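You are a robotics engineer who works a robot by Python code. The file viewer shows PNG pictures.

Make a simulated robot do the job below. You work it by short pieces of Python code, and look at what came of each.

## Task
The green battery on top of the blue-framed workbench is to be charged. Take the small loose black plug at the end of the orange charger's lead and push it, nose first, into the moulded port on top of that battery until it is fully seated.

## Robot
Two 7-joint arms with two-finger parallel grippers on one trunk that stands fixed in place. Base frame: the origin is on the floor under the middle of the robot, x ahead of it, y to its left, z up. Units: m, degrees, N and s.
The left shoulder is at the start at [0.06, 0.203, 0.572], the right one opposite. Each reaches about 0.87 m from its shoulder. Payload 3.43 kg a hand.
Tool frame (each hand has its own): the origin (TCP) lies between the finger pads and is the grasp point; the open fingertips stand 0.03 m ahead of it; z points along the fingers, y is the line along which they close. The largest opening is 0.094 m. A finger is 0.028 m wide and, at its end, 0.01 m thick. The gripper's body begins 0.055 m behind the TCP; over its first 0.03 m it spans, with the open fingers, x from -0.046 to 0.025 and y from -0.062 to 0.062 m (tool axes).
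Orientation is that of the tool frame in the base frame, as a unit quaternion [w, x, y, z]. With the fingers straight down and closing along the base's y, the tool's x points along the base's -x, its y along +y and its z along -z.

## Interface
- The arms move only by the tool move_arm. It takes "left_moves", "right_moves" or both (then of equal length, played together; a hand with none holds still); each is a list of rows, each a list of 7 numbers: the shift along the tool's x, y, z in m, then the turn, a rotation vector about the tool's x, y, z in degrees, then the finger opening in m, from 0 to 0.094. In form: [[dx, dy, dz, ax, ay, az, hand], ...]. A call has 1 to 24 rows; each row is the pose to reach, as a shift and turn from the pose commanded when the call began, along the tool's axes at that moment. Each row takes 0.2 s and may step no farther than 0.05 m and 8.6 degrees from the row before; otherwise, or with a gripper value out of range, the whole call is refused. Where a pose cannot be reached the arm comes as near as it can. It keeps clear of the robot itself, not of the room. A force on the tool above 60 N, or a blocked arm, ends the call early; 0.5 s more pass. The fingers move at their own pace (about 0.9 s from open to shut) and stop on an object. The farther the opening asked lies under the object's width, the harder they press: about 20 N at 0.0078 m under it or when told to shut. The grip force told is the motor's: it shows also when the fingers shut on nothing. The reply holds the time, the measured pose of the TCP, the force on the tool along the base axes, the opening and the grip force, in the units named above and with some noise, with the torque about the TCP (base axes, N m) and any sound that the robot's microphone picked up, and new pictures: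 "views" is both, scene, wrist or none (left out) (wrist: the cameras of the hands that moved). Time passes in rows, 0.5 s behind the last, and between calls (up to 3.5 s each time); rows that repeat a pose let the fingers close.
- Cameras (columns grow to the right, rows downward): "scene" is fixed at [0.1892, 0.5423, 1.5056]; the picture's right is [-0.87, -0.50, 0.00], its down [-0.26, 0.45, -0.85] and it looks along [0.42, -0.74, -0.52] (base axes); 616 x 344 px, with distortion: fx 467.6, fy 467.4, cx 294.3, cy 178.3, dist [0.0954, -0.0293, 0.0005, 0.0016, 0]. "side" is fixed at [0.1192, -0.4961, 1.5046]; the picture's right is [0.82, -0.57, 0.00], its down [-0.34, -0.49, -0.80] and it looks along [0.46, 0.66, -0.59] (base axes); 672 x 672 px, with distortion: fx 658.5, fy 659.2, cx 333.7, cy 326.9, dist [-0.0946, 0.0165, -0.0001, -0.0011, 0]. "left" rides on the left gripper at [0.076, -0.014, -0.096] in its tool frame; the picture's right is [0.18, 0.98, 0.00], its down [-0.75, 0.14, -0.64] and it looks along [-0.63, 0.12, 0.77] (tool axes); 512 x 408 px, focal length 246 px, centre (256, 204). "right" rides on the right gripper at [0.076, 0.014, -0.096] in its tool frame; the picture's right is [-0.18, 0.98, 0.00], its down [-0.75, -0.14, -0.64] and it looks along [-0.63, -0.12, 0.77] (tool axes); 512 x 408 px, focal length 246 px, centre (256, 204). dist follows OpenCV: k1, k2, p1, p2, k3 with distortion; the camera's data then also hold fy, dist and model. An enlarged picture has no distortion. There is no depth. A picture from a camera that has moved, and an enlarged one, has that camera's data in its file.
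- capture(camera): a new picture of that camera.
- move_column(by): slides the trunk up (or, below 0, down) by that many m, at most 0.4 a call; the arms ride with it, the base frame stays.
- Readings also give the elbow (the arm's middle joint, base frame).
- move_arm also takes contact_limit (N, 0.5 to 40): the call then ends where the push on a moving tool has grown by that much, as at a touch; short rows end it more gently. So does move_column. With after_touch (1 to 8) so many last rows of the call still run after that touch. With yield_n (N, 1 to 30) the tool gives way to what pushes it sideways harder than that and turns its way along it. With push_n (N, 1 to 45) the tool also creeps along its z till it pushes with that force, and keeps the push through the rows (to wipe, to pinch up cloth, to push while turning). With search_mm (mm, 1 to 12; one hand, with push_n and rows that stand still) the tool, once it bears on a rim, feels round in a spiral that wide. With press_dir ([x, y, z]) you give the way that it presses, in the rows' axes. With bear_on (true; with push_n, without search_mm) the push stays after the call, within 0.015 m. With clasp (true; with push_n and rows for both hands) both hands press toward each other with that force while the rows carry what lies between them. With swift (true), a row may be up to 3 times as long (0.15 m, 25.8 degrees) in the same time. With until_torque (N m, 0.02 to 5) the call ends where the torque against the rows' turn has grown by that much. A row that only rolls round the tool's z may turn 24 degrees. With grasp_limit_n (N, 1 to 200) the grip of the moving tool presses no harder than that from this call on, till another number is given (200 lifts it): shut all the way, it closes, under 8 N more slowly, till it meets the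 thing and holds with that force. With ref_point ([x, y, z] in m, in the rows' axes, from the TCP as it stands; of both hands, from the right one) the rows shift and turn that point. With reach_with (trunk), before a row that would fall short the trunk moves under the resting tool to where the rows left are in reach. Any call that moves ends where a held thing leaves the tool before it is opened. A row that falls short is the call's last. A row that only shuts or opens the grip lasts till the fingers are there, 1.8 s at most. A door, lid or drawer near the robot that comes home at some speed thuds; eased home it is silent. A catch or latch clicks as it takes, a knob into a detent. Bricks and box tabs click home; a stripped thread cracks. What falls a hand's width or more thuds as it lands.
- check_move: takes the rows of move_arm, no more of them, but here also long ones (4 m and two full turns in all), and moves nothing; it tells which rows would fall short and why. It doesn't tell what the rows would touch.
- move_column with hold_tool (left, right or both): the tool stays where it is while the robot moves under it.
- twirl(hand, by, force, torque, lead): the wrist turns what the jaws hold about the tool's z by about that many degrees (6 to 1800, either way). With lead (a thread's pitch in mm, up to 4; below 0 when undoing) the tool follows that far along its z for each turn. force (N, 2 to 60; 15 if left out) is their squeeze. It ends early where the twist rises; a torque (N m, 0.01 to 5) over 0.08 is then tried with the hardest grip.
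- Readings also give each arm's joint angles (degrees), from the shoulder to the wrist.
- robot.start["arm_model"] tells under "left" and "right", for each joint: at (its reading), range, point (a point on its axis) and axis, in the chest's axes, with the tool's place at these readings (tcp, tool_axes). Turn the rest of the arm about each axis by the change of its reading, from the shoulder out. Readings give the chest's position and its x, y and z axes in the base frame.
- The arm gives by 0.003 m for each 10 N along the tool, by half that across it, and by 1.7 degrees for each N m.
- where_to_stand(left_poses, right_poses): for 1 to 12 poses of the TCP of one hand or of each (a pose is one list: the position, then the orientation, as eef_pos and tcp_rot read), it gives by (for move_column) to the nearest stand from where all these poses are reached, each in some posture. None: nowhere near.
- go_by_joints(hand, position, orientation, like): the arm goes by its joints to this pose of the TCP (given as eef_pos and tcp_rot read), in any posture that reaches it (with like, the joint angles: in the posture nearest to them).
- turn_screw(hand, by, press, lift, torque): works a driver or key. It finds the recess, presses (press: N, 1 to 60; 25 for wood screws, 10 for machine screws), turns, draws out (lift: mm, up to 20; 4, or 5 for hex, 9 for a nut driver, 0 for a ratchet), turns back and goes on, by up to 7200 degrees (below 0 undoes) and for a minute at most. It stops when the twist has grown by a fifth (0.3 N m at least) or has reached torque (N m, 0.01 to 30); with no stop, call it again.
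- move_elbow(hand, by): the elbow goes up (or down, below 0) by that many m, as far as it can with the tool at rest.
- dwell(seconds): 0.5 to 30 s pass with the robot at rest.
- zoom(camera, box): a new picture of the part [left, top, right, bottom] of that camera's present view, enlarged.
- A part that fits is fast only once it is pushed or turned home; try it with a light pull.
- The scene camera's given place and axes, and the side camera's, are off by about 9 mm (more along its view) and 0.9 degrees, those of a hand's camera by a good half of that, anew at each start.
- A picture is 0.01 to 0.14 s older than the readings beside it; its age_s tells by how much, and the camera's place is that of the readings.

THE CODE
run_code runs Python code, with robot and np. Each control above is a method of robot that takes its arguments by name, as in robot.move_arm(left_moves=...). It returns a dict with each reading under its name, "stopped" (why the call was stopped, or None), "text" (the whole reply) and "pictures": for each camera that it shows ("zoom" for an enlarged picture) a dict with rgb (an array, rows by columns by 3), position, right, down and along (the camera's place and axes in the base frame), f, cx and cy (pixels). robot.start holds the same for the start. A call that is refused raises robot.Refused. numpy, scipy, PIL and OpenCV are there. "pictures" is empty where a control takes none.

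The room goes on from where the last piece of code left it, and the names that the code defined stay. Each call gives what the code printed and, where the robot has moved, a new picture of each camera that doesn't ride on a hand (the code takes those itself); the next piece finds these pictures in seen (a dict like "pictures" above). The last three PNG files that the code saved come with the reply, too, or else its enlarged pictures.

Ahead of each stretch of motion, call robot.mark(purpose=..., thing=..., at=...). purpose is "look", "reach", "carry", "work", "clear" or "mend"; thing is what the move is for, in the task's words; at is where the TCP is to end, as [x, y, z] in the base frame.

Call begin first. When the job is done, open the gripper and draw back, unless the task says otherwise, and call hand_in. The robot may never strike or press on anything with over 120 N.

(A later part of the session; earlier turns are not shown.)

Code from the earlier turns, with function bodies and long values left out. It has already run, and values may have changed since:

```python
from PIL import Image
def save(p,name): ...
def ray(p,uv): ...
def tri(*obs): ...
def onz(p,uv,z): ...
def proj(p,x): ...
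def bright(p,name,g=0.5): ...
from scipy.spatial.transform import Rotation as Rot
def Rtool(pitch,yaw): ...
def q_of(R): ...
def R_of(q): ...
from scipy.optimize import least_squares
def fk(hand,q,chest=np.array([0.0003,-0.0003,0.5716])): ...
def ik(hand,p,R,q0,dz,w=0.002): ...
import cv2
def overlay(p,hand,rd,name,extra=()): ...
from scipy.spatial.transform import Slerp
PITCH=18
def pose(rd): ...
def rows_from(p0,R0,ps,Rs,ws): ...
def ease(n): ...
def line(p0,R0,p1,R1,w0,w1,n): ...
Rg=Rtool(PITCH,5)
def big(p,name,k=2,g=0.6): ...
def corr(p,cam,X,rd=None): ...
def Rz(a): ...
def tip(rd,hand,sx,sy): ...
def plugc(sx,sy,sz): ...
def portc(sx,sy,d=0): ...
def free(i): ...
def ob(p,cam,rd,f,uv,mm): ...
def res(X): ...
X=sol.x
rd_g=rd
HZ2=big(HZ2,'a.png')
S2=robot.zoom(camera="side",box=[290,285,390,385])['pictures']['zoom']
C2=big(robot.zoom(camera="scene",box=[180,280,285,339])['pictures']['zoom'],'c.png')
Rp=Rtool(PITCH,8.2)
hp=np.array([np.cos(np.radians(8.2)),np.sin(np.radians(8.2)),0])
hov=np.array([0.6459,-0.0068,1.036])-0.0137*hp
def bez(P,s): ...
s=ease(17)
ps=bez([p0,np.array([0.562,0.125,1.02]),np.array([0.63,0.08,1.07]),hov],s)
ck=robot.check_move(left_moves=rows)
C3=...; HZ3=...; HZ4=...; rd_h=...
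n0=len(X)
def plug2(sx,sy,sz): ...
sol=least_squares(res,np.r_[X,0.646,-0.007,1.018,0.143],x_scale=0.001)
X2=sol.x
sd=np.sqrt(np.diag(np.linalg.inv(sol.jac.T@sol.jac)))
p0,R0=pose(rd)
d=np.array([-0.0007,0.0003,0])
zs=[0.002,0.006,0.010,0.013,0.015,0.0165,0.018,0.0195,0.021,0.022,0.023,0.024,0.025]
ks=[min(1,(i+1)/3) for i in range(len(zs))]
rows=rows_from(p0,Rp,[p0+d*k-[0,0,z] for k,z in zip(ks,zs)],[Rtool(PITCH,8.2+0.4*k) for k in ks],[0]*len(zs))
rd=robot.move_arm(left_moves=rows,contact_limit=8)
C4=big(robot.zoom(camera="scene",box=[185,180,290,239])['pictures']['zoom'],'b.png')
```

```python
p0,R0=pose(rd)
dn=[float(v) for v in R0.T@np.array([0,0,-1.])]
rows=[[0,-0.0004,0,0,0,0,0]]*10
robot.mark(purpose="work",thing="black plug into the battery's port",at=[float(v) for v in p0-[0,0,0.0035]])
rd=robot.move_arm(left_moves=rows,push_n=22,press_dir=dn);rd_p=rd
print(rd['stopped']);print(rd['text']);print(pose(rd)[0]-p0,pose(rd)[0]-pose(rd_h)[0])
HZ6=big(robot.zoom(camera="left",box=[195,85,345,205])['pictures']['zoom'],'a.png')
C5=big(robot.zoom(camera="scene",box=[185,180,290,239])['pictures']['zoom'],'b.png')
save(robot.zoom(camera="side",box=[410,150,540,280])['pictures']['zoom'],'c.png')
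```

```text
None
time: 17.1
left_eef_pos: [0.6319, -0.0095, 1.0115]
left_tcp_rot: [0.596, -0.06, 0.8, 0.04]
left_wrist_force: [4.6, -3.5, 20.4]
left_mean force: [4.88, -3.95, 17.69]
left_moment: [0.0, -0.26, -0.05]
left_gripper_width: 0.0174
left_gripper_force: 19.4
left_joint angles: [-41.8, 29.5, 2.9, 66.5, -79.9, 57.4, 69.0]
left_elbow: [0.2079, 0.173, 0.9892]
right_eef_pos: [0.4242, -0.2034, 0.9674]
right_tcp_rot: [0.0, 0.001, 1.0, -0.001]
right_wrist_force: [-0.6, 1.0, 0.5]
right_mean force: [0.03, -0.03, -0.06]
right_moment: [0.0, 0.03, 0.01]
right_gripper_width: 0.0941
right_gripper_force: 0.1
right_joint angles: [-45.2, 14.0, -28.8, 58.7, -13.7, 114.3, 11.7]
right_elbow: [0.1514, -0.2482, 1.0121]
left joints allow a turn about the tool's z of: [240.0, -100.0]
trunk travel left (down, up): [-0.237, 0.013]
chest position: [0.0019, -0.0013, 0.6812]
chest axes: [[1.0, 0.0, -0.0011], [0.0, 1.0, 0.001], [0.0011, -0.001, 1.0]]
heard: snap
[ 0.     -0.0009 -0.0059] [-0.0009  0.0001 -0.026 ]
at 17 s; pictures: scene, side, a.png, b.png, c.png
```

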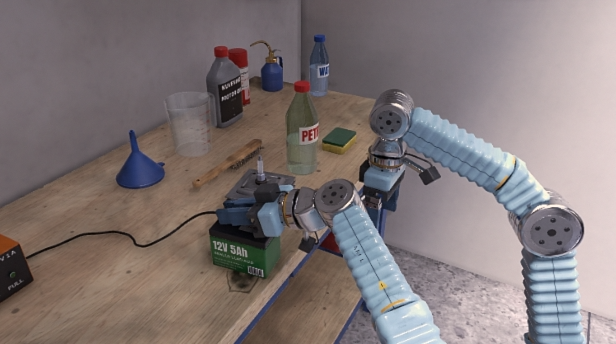

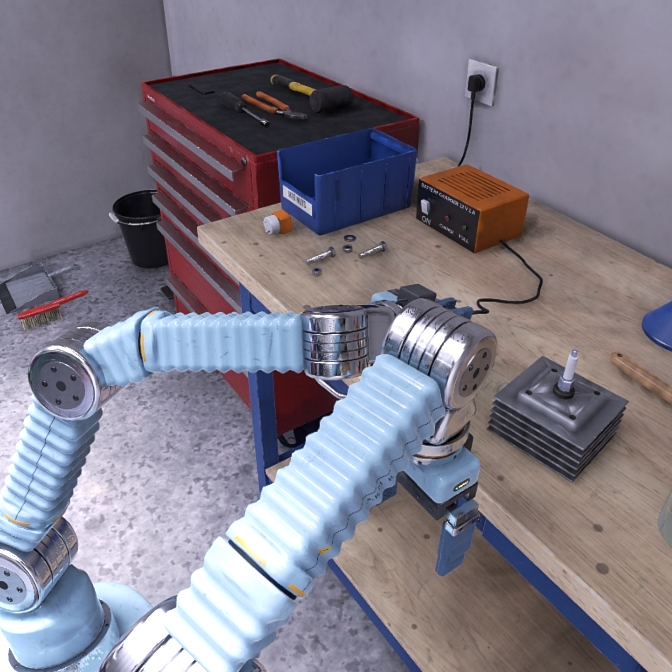

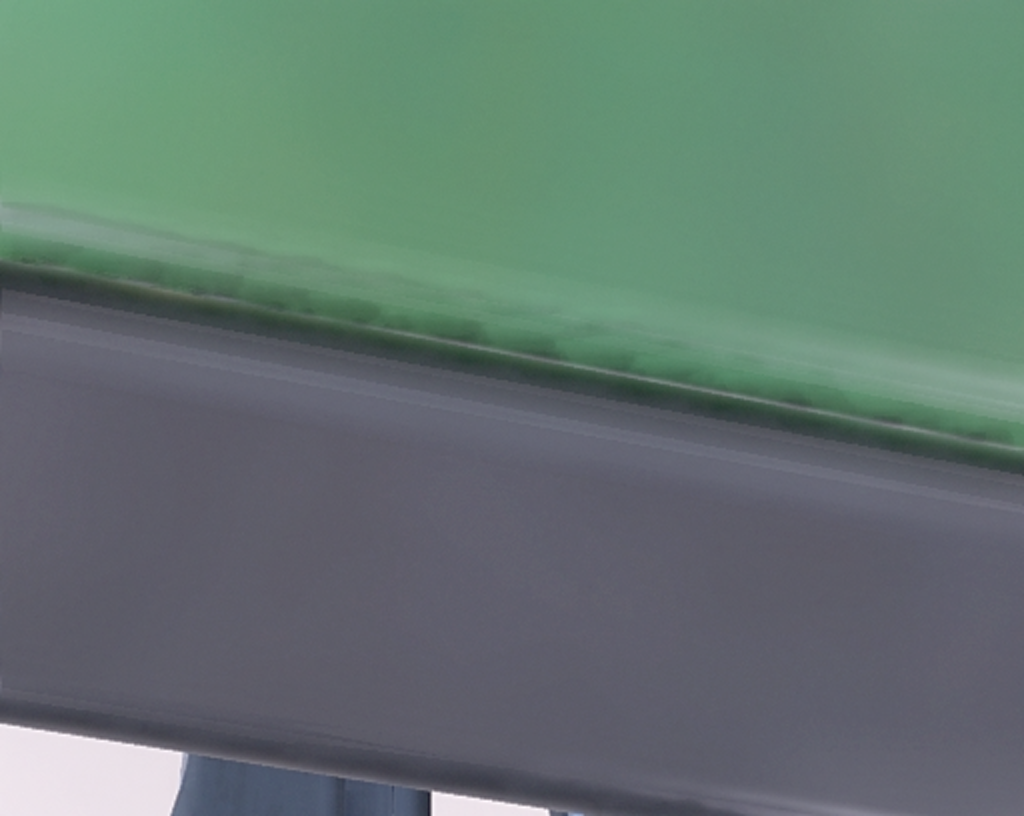

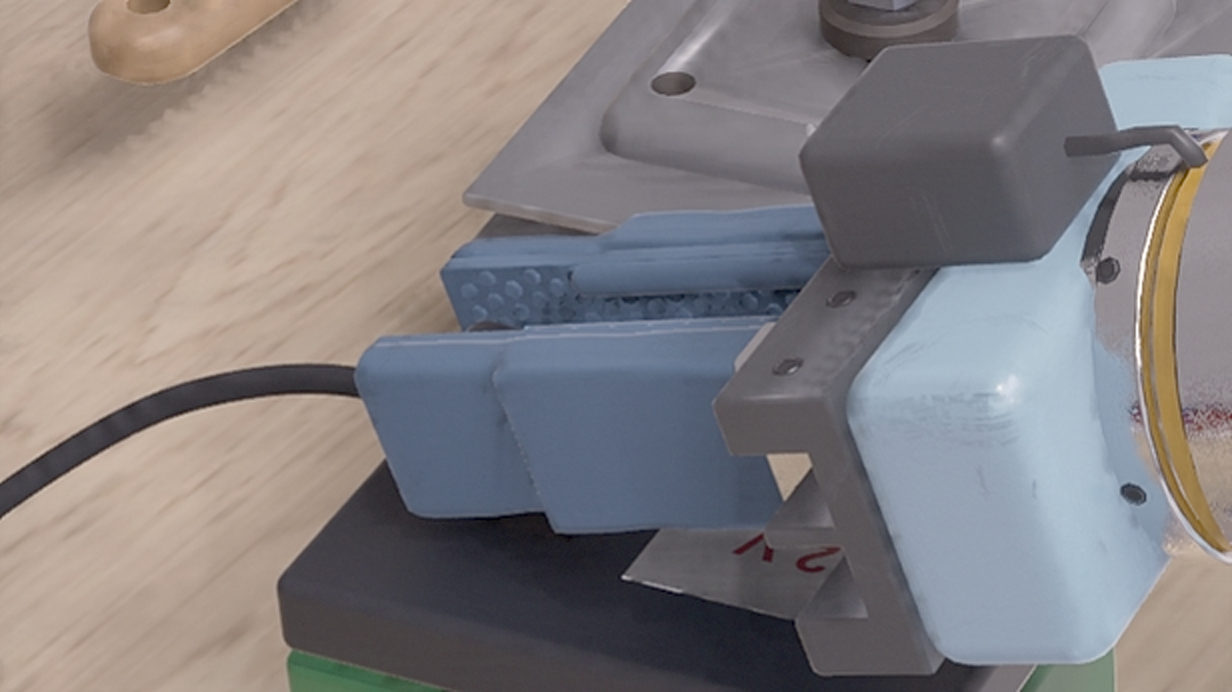

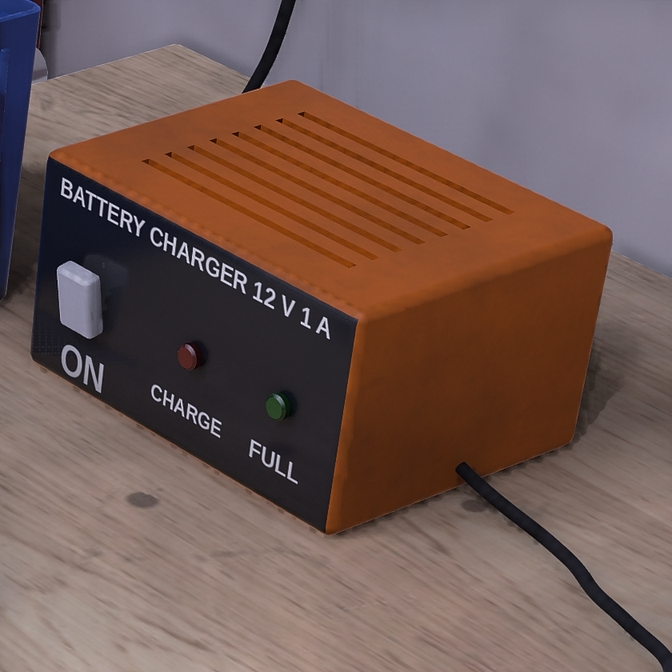

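```python
rd=robot.dwell(seconds=0.5);print(rd['text'])
```

```text
time: 17.6
left_eef_pos: [0.6319, -0.0095, 1.0114]
left_tcp_rot: [0.595, -0.06, 0.8, 0.041]
left_wrist_force: [5.3, -3.7, 19.7]
left_mean force: [4.32, -3.15, 21.02]
left_moment: [-0.02, -0.26, -0.03]
left_gripper_width: 0.0176
left_gripper_force: 20.5
left_joint angles: [-41.8, 29.5, 2.9, 66.5, -79.9, 57.4, 68.9]
left_elbow: [0.2079, 0.173, 0.9892]
right_eef_pos: [0.4243, -0.2034, 0.9674]
right_tcp_rot: [0.0, 0.001, 1.0, -0.001]
right_wrist_force: [-0.4, -0.2, -0.1]
right_mean force: [0.39, -0.4, -0.03]
right_moment: [-0.01, 0.02, 0.01]
right_gripper_width: 0.0941
right_gripper_force: 0.0
right_joint angles: [-45.2, 14.0, -28.8, 58.6, -13.7, 114.3, 11.7]
right_elbow: [0.1514, -0.2482, 1.0121]
trunk travel left (down, up): [-0.237, 0.013]
chest position: [0.0019, -0.0012, 0.6812]
chest axes: [[1.0, 0.0, -0.0011], [0.0, 1.0, 0.001], [0.0011, -0.001, 1.0]]
at 18 s; pictures: scene, side
```

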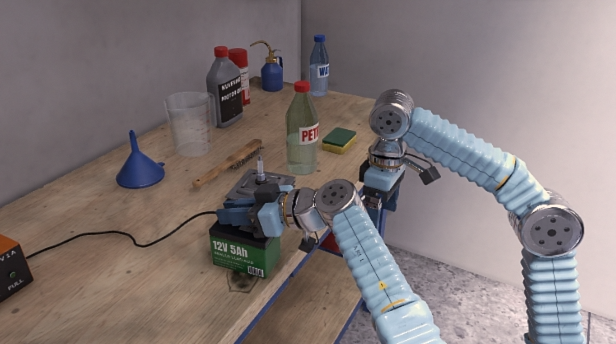

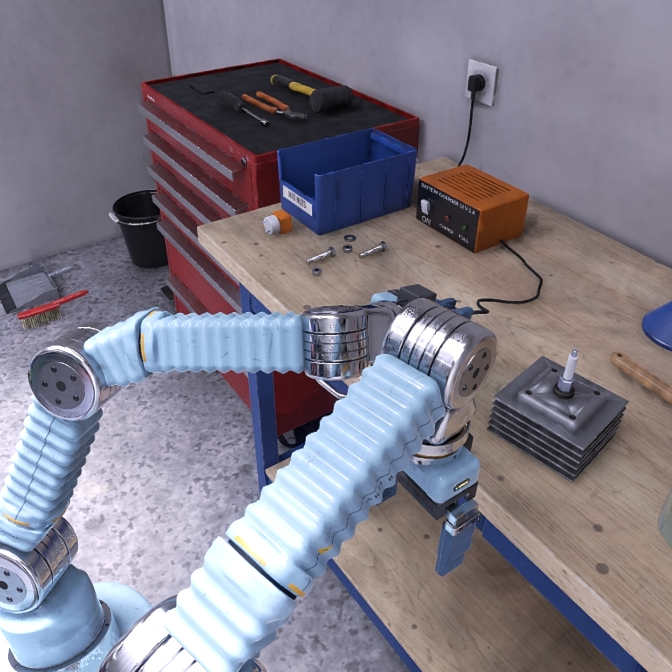

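```python
up=-np.array(dn)
robot.mark(purpose="work",thing="black plug, light pull to check it holds",at=[0.632,-0.009,1.0125])
def lift(dz,n=3):
    rows=[[*map(float,up*dz*k),0,0,0,0] for k in ease(n)];rows+= [rows[-1]]*2
    r=robot.move_arm(left_moves=rows)
    print(dz,r['stopped'],r['left_eef_pos'],r['left_wrist_force'],r.get('left_mean force'),r.get('heard'))
    return r
f0=21.0;tot=0;dz=0.0035
for i in range(3):
    rd=lift(dz,3 if i==0 else 2);tot+=dz
    f=rd['left_wrist_force'][2]
    if f<-1.8: break
    k=(f0-f)/tot
    dz=float(np.clip((f+3)/max(k,2000),0.0004,0.004))
```

```text
0.0035 None [0.6323, -0.0096, 1.0115] [-0.8, -2.4, 12.2] [0.06, -2.73, 10.77] None
0.004 None [0.6332, -0.0089, 1.0127] [-0.9, -3.3, 1.5] [-0.94, -3.35, 2.44] None
0.0017307692307692308 None [0.6335, -0.0089, 1.0129] [-1.5, -2.7, -4.4] [-2.61, -2.64, -4.31] None
at 21 s; pictures: scene, side
```

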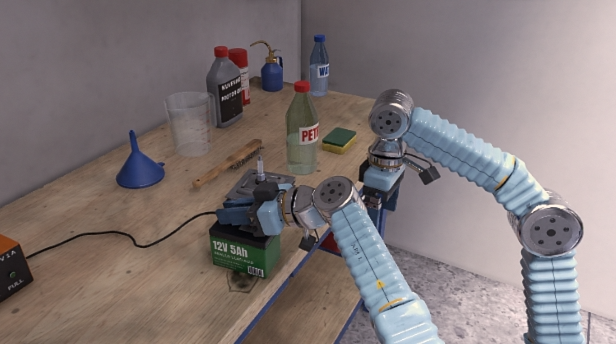

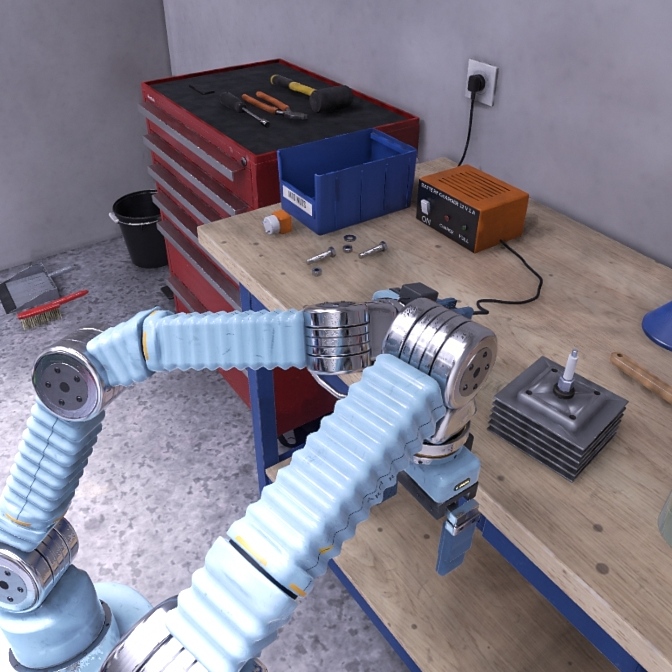

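```python
C6=big(robot.zoom(camera="scene",box=[185,180,290,239])['pictures']['zoom'],'b.png')
Image.fromarray(np.vstack([cv2.resize(c['rgb'][270:440,200:620],None,fx=2,fy=2,interpolation=cv2.INTER_CUBIC) for c in (C4,C5,C6)])).save('a.png')
```

```text
at 21 s; pictures: b.png, a.png
```

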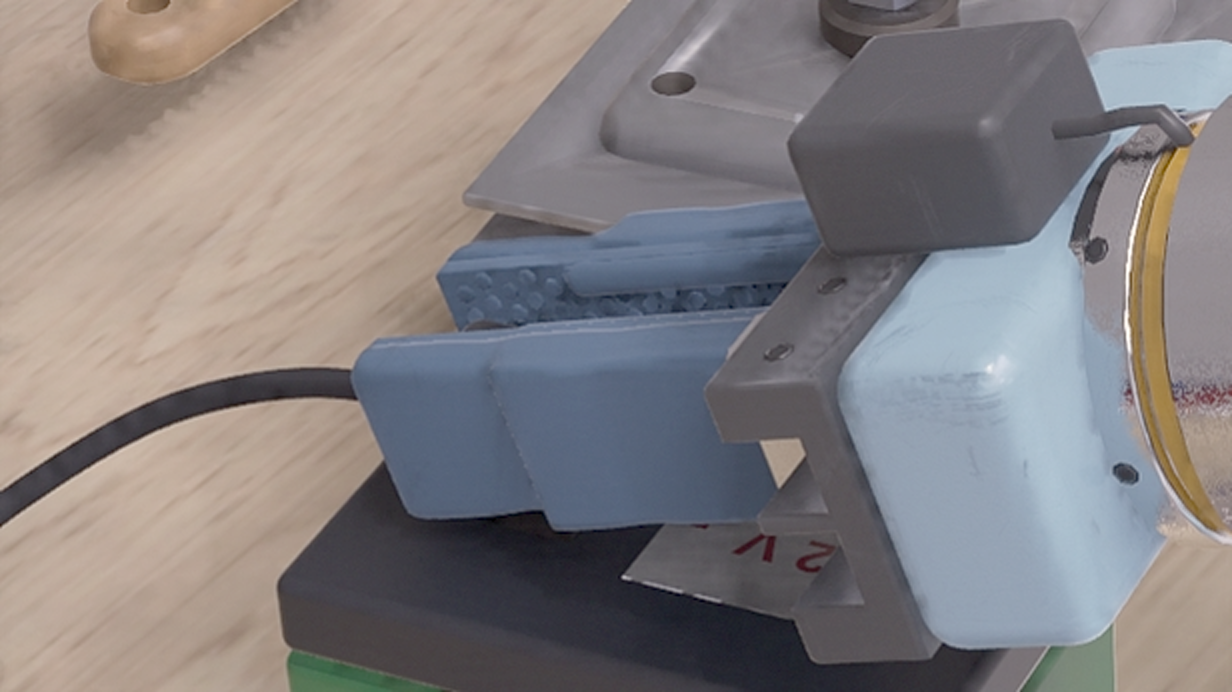

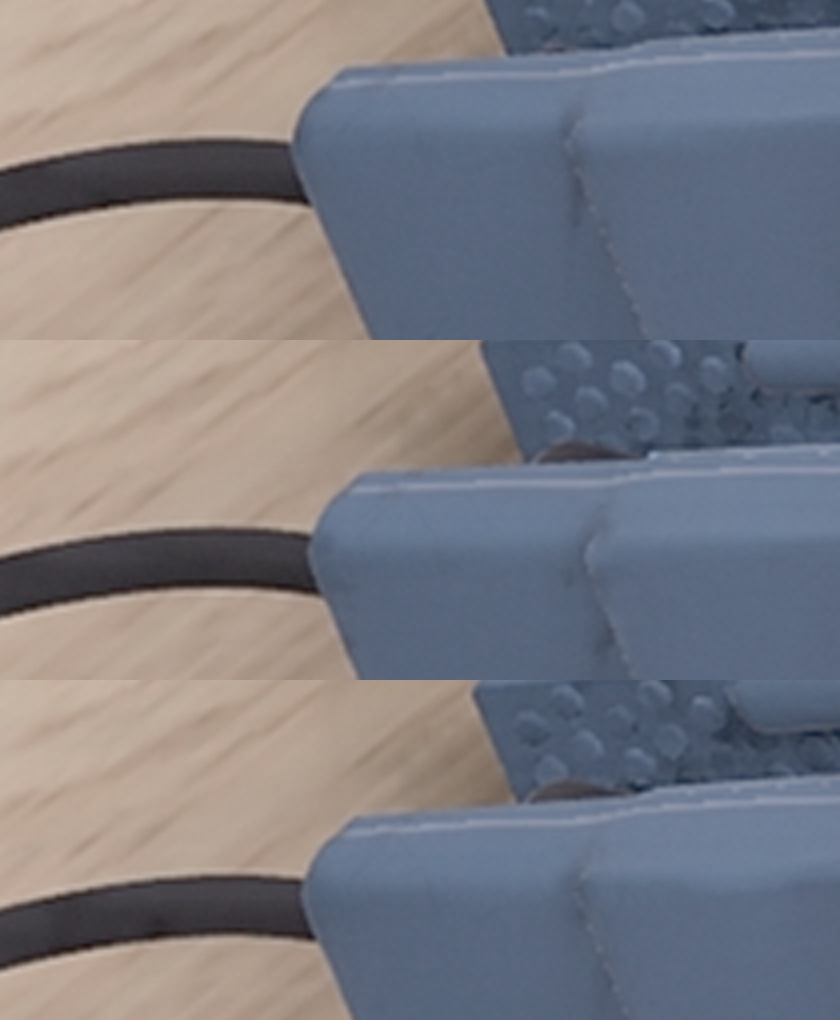

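```python
p0,R0=pose(rd)
pe=p0-0.11*hp+np.array([0,0,0.045])
robot.mark(purpose="clear",thing="black plug",at=[float(v) for v in pe])
ps=[p0-[0,0,0.0008]]*4+[p0+(pe-p0)*k for k in ease(9)]
rows=rows_from(p0,R0,ps,[R0]*len(ps),[0.05]*len(ps))
rd=robot.move_arm(left_moves=rows,views="wrist");rd_e=rd
print(rd['stopped']);print(rd['text'])
He=rd['pictures']['left'];u=proj(corr(He,'left',X2,rd),X2[27:30]+[0,0,0.012]);print(u)
HZ7=big(robot.zoom(camera="left",box=[int(u[0]-45),int(u[1]-36),int(u[0]+45),int(u[1]+36)])['pictures']['zoom'],'a.png')
C7=big(robot.zoom(camera="scene",box=[185,180,290,239])['pictures']['zoom'],'b.png')
save(robot.zoom(camera="side",box=[395,160,565,330])['pictures']['zoom'],'c.png')
```

```text
None
time: 24.6
left_eef_pos: [0.524, -0.0251, 1.0575]
left_tcp_rot: [0.586, -0.058, 0.807, 0.044]
left_wrist_force: [0.3, 0.4, 0.2]
left_moment: [-0.01, -0.05, 0.0]
left_gripper_width: 0.0503
left_gripper_force: 0.1
left_joint angles: [-51.7, 21.0, 5.4, 72.4, -78.4, 70.7, 68.0]
left_elbow: [0.1544, 0.1909, 1.0153]
right_eef_pos: [0.4247, -0.2031, 0.9674]
right_tcp_rot: [-0.001, 0.001, 1.0, -0.001]
right_wrist_force: [0.3, -0.3, -0.9]
right_moment: [0.05, 0.02, -0.03]
right_gripper_width: 0.0941
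right_gripper_force: 0.2
right_joint angles: [-45.2, 14.0, -28.8, 58.6, -13.8, 114.4, 11.7]
right_elbow: [0.1522, -0.2511, 1.0108]
left joints allow a turn about the tool's z of: [240.0, -100.0]
trunk travel left (down, up): [-0.237, 0.013]
chest position: [0.0011, 0.0002, 0.6803]
chest axes: [[1.0, 0.0, -0.0019], [0.0, 1.0, 0.0006], [0.0019, -0.0006, 1.0]]
[267.0248  89.483 ]
at 25 s; pictures: scene, side, a.png, b.png, c.png
```

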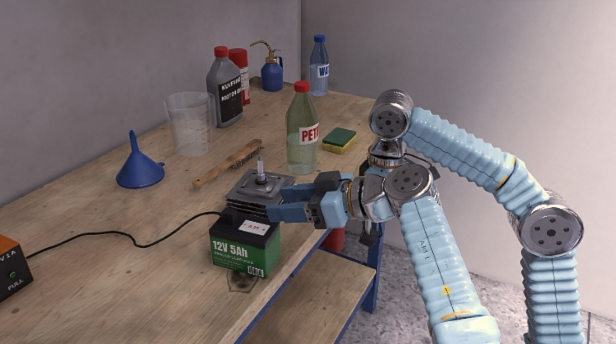

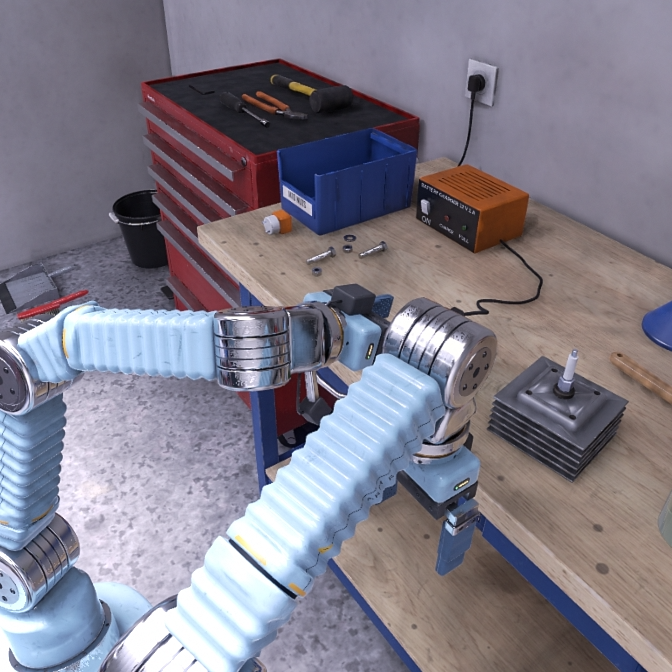

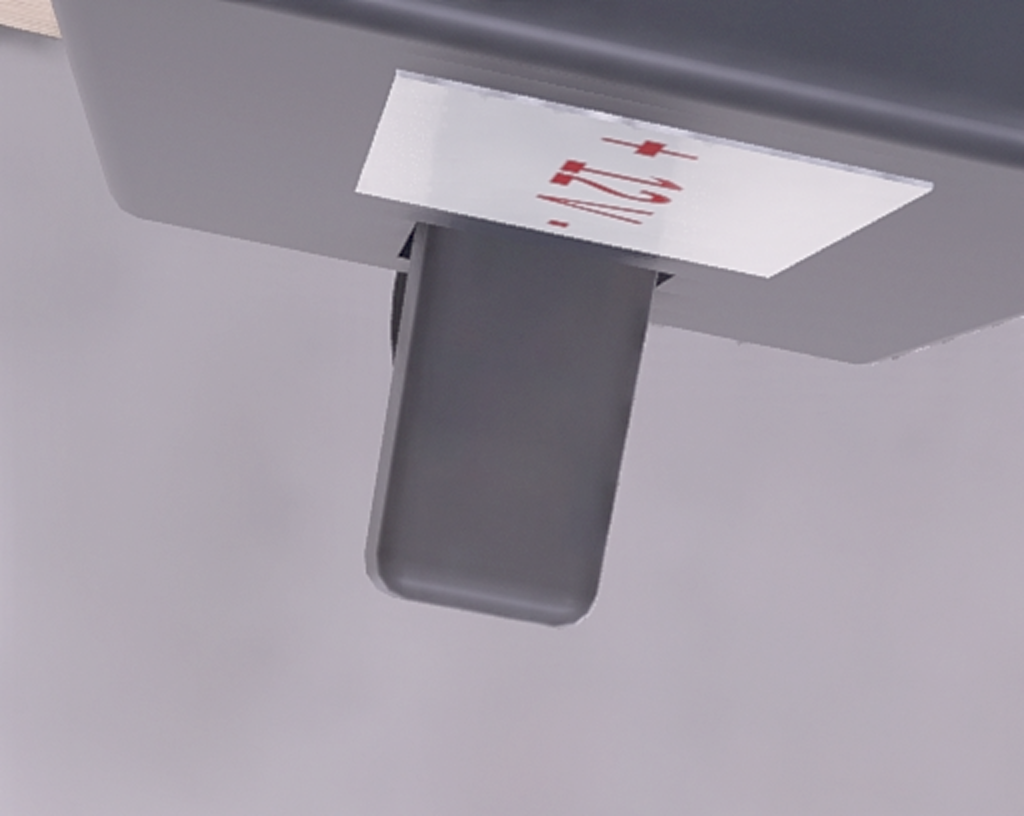

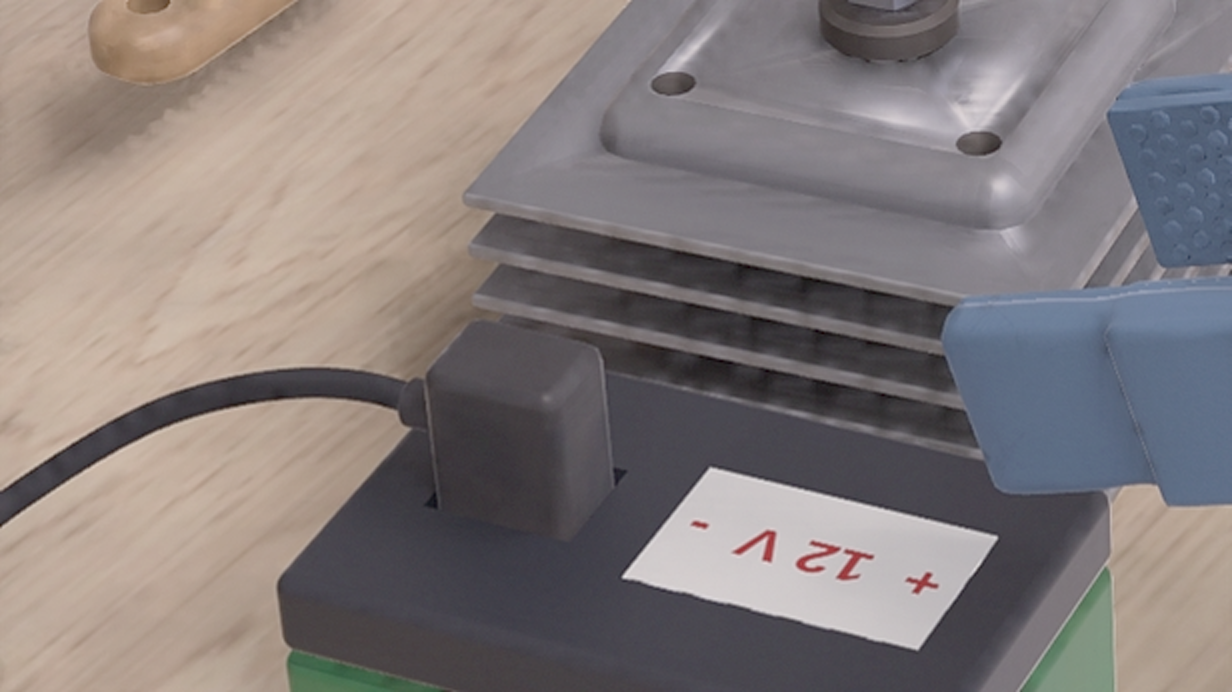

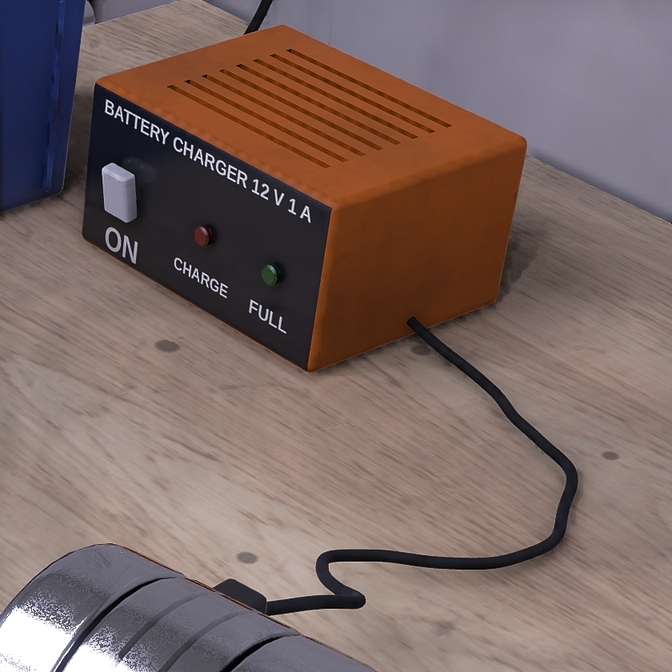

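```python
qc=corr(C7,'scene',X2);qh=corr(HZ7,'left',X2,rd_e)
off=np.mean([np.array(uv)-proj(qh,free(i)(X2)) for i,uv in [(3,(769,278)),(4,(355,191))]],axis=0)
def r3(v):
    c=lambda sx,sy: v+Rz(X2[30])@np.array([sx*X2[24]/2,sy*X2[25]/2,0])
    r=[proj(qc,c(*s))-uv for s,uv in [((1,1),(423,377)),((1,-1),(474,317)),((-1,-1),(603,346)),((-1,1),(550,403))]]
    r+=[(proj(qh,c(*s))+off-uv)/2 for s,uv in [((-1,1),(594,628)),((-1,-1),(372,592))]]
    return np.ravel(r)
s3=least_squares(r3,[0.646,-0.007,1.01],x_scale=.001)
print(s3.x-X2[27:30],'depth in port',X2[26]-(s3.x[2]-X2[29]),'port depth',X2[33],s3.fun.round(1))
```

```text
[0.0001 0.0004 0.025 ] depth in port 0.0073991821900222104 port depth 0.007926222326388501 [-0.3 -2.5  0.3 -0.3 -1.3  0.1  1.7  1.9 -3.1  0.5  3.7 -1. ]
at 25 s; pictures: none, as the robot has not moved
```

Request:
hand_in()

```text
Handed in.
```

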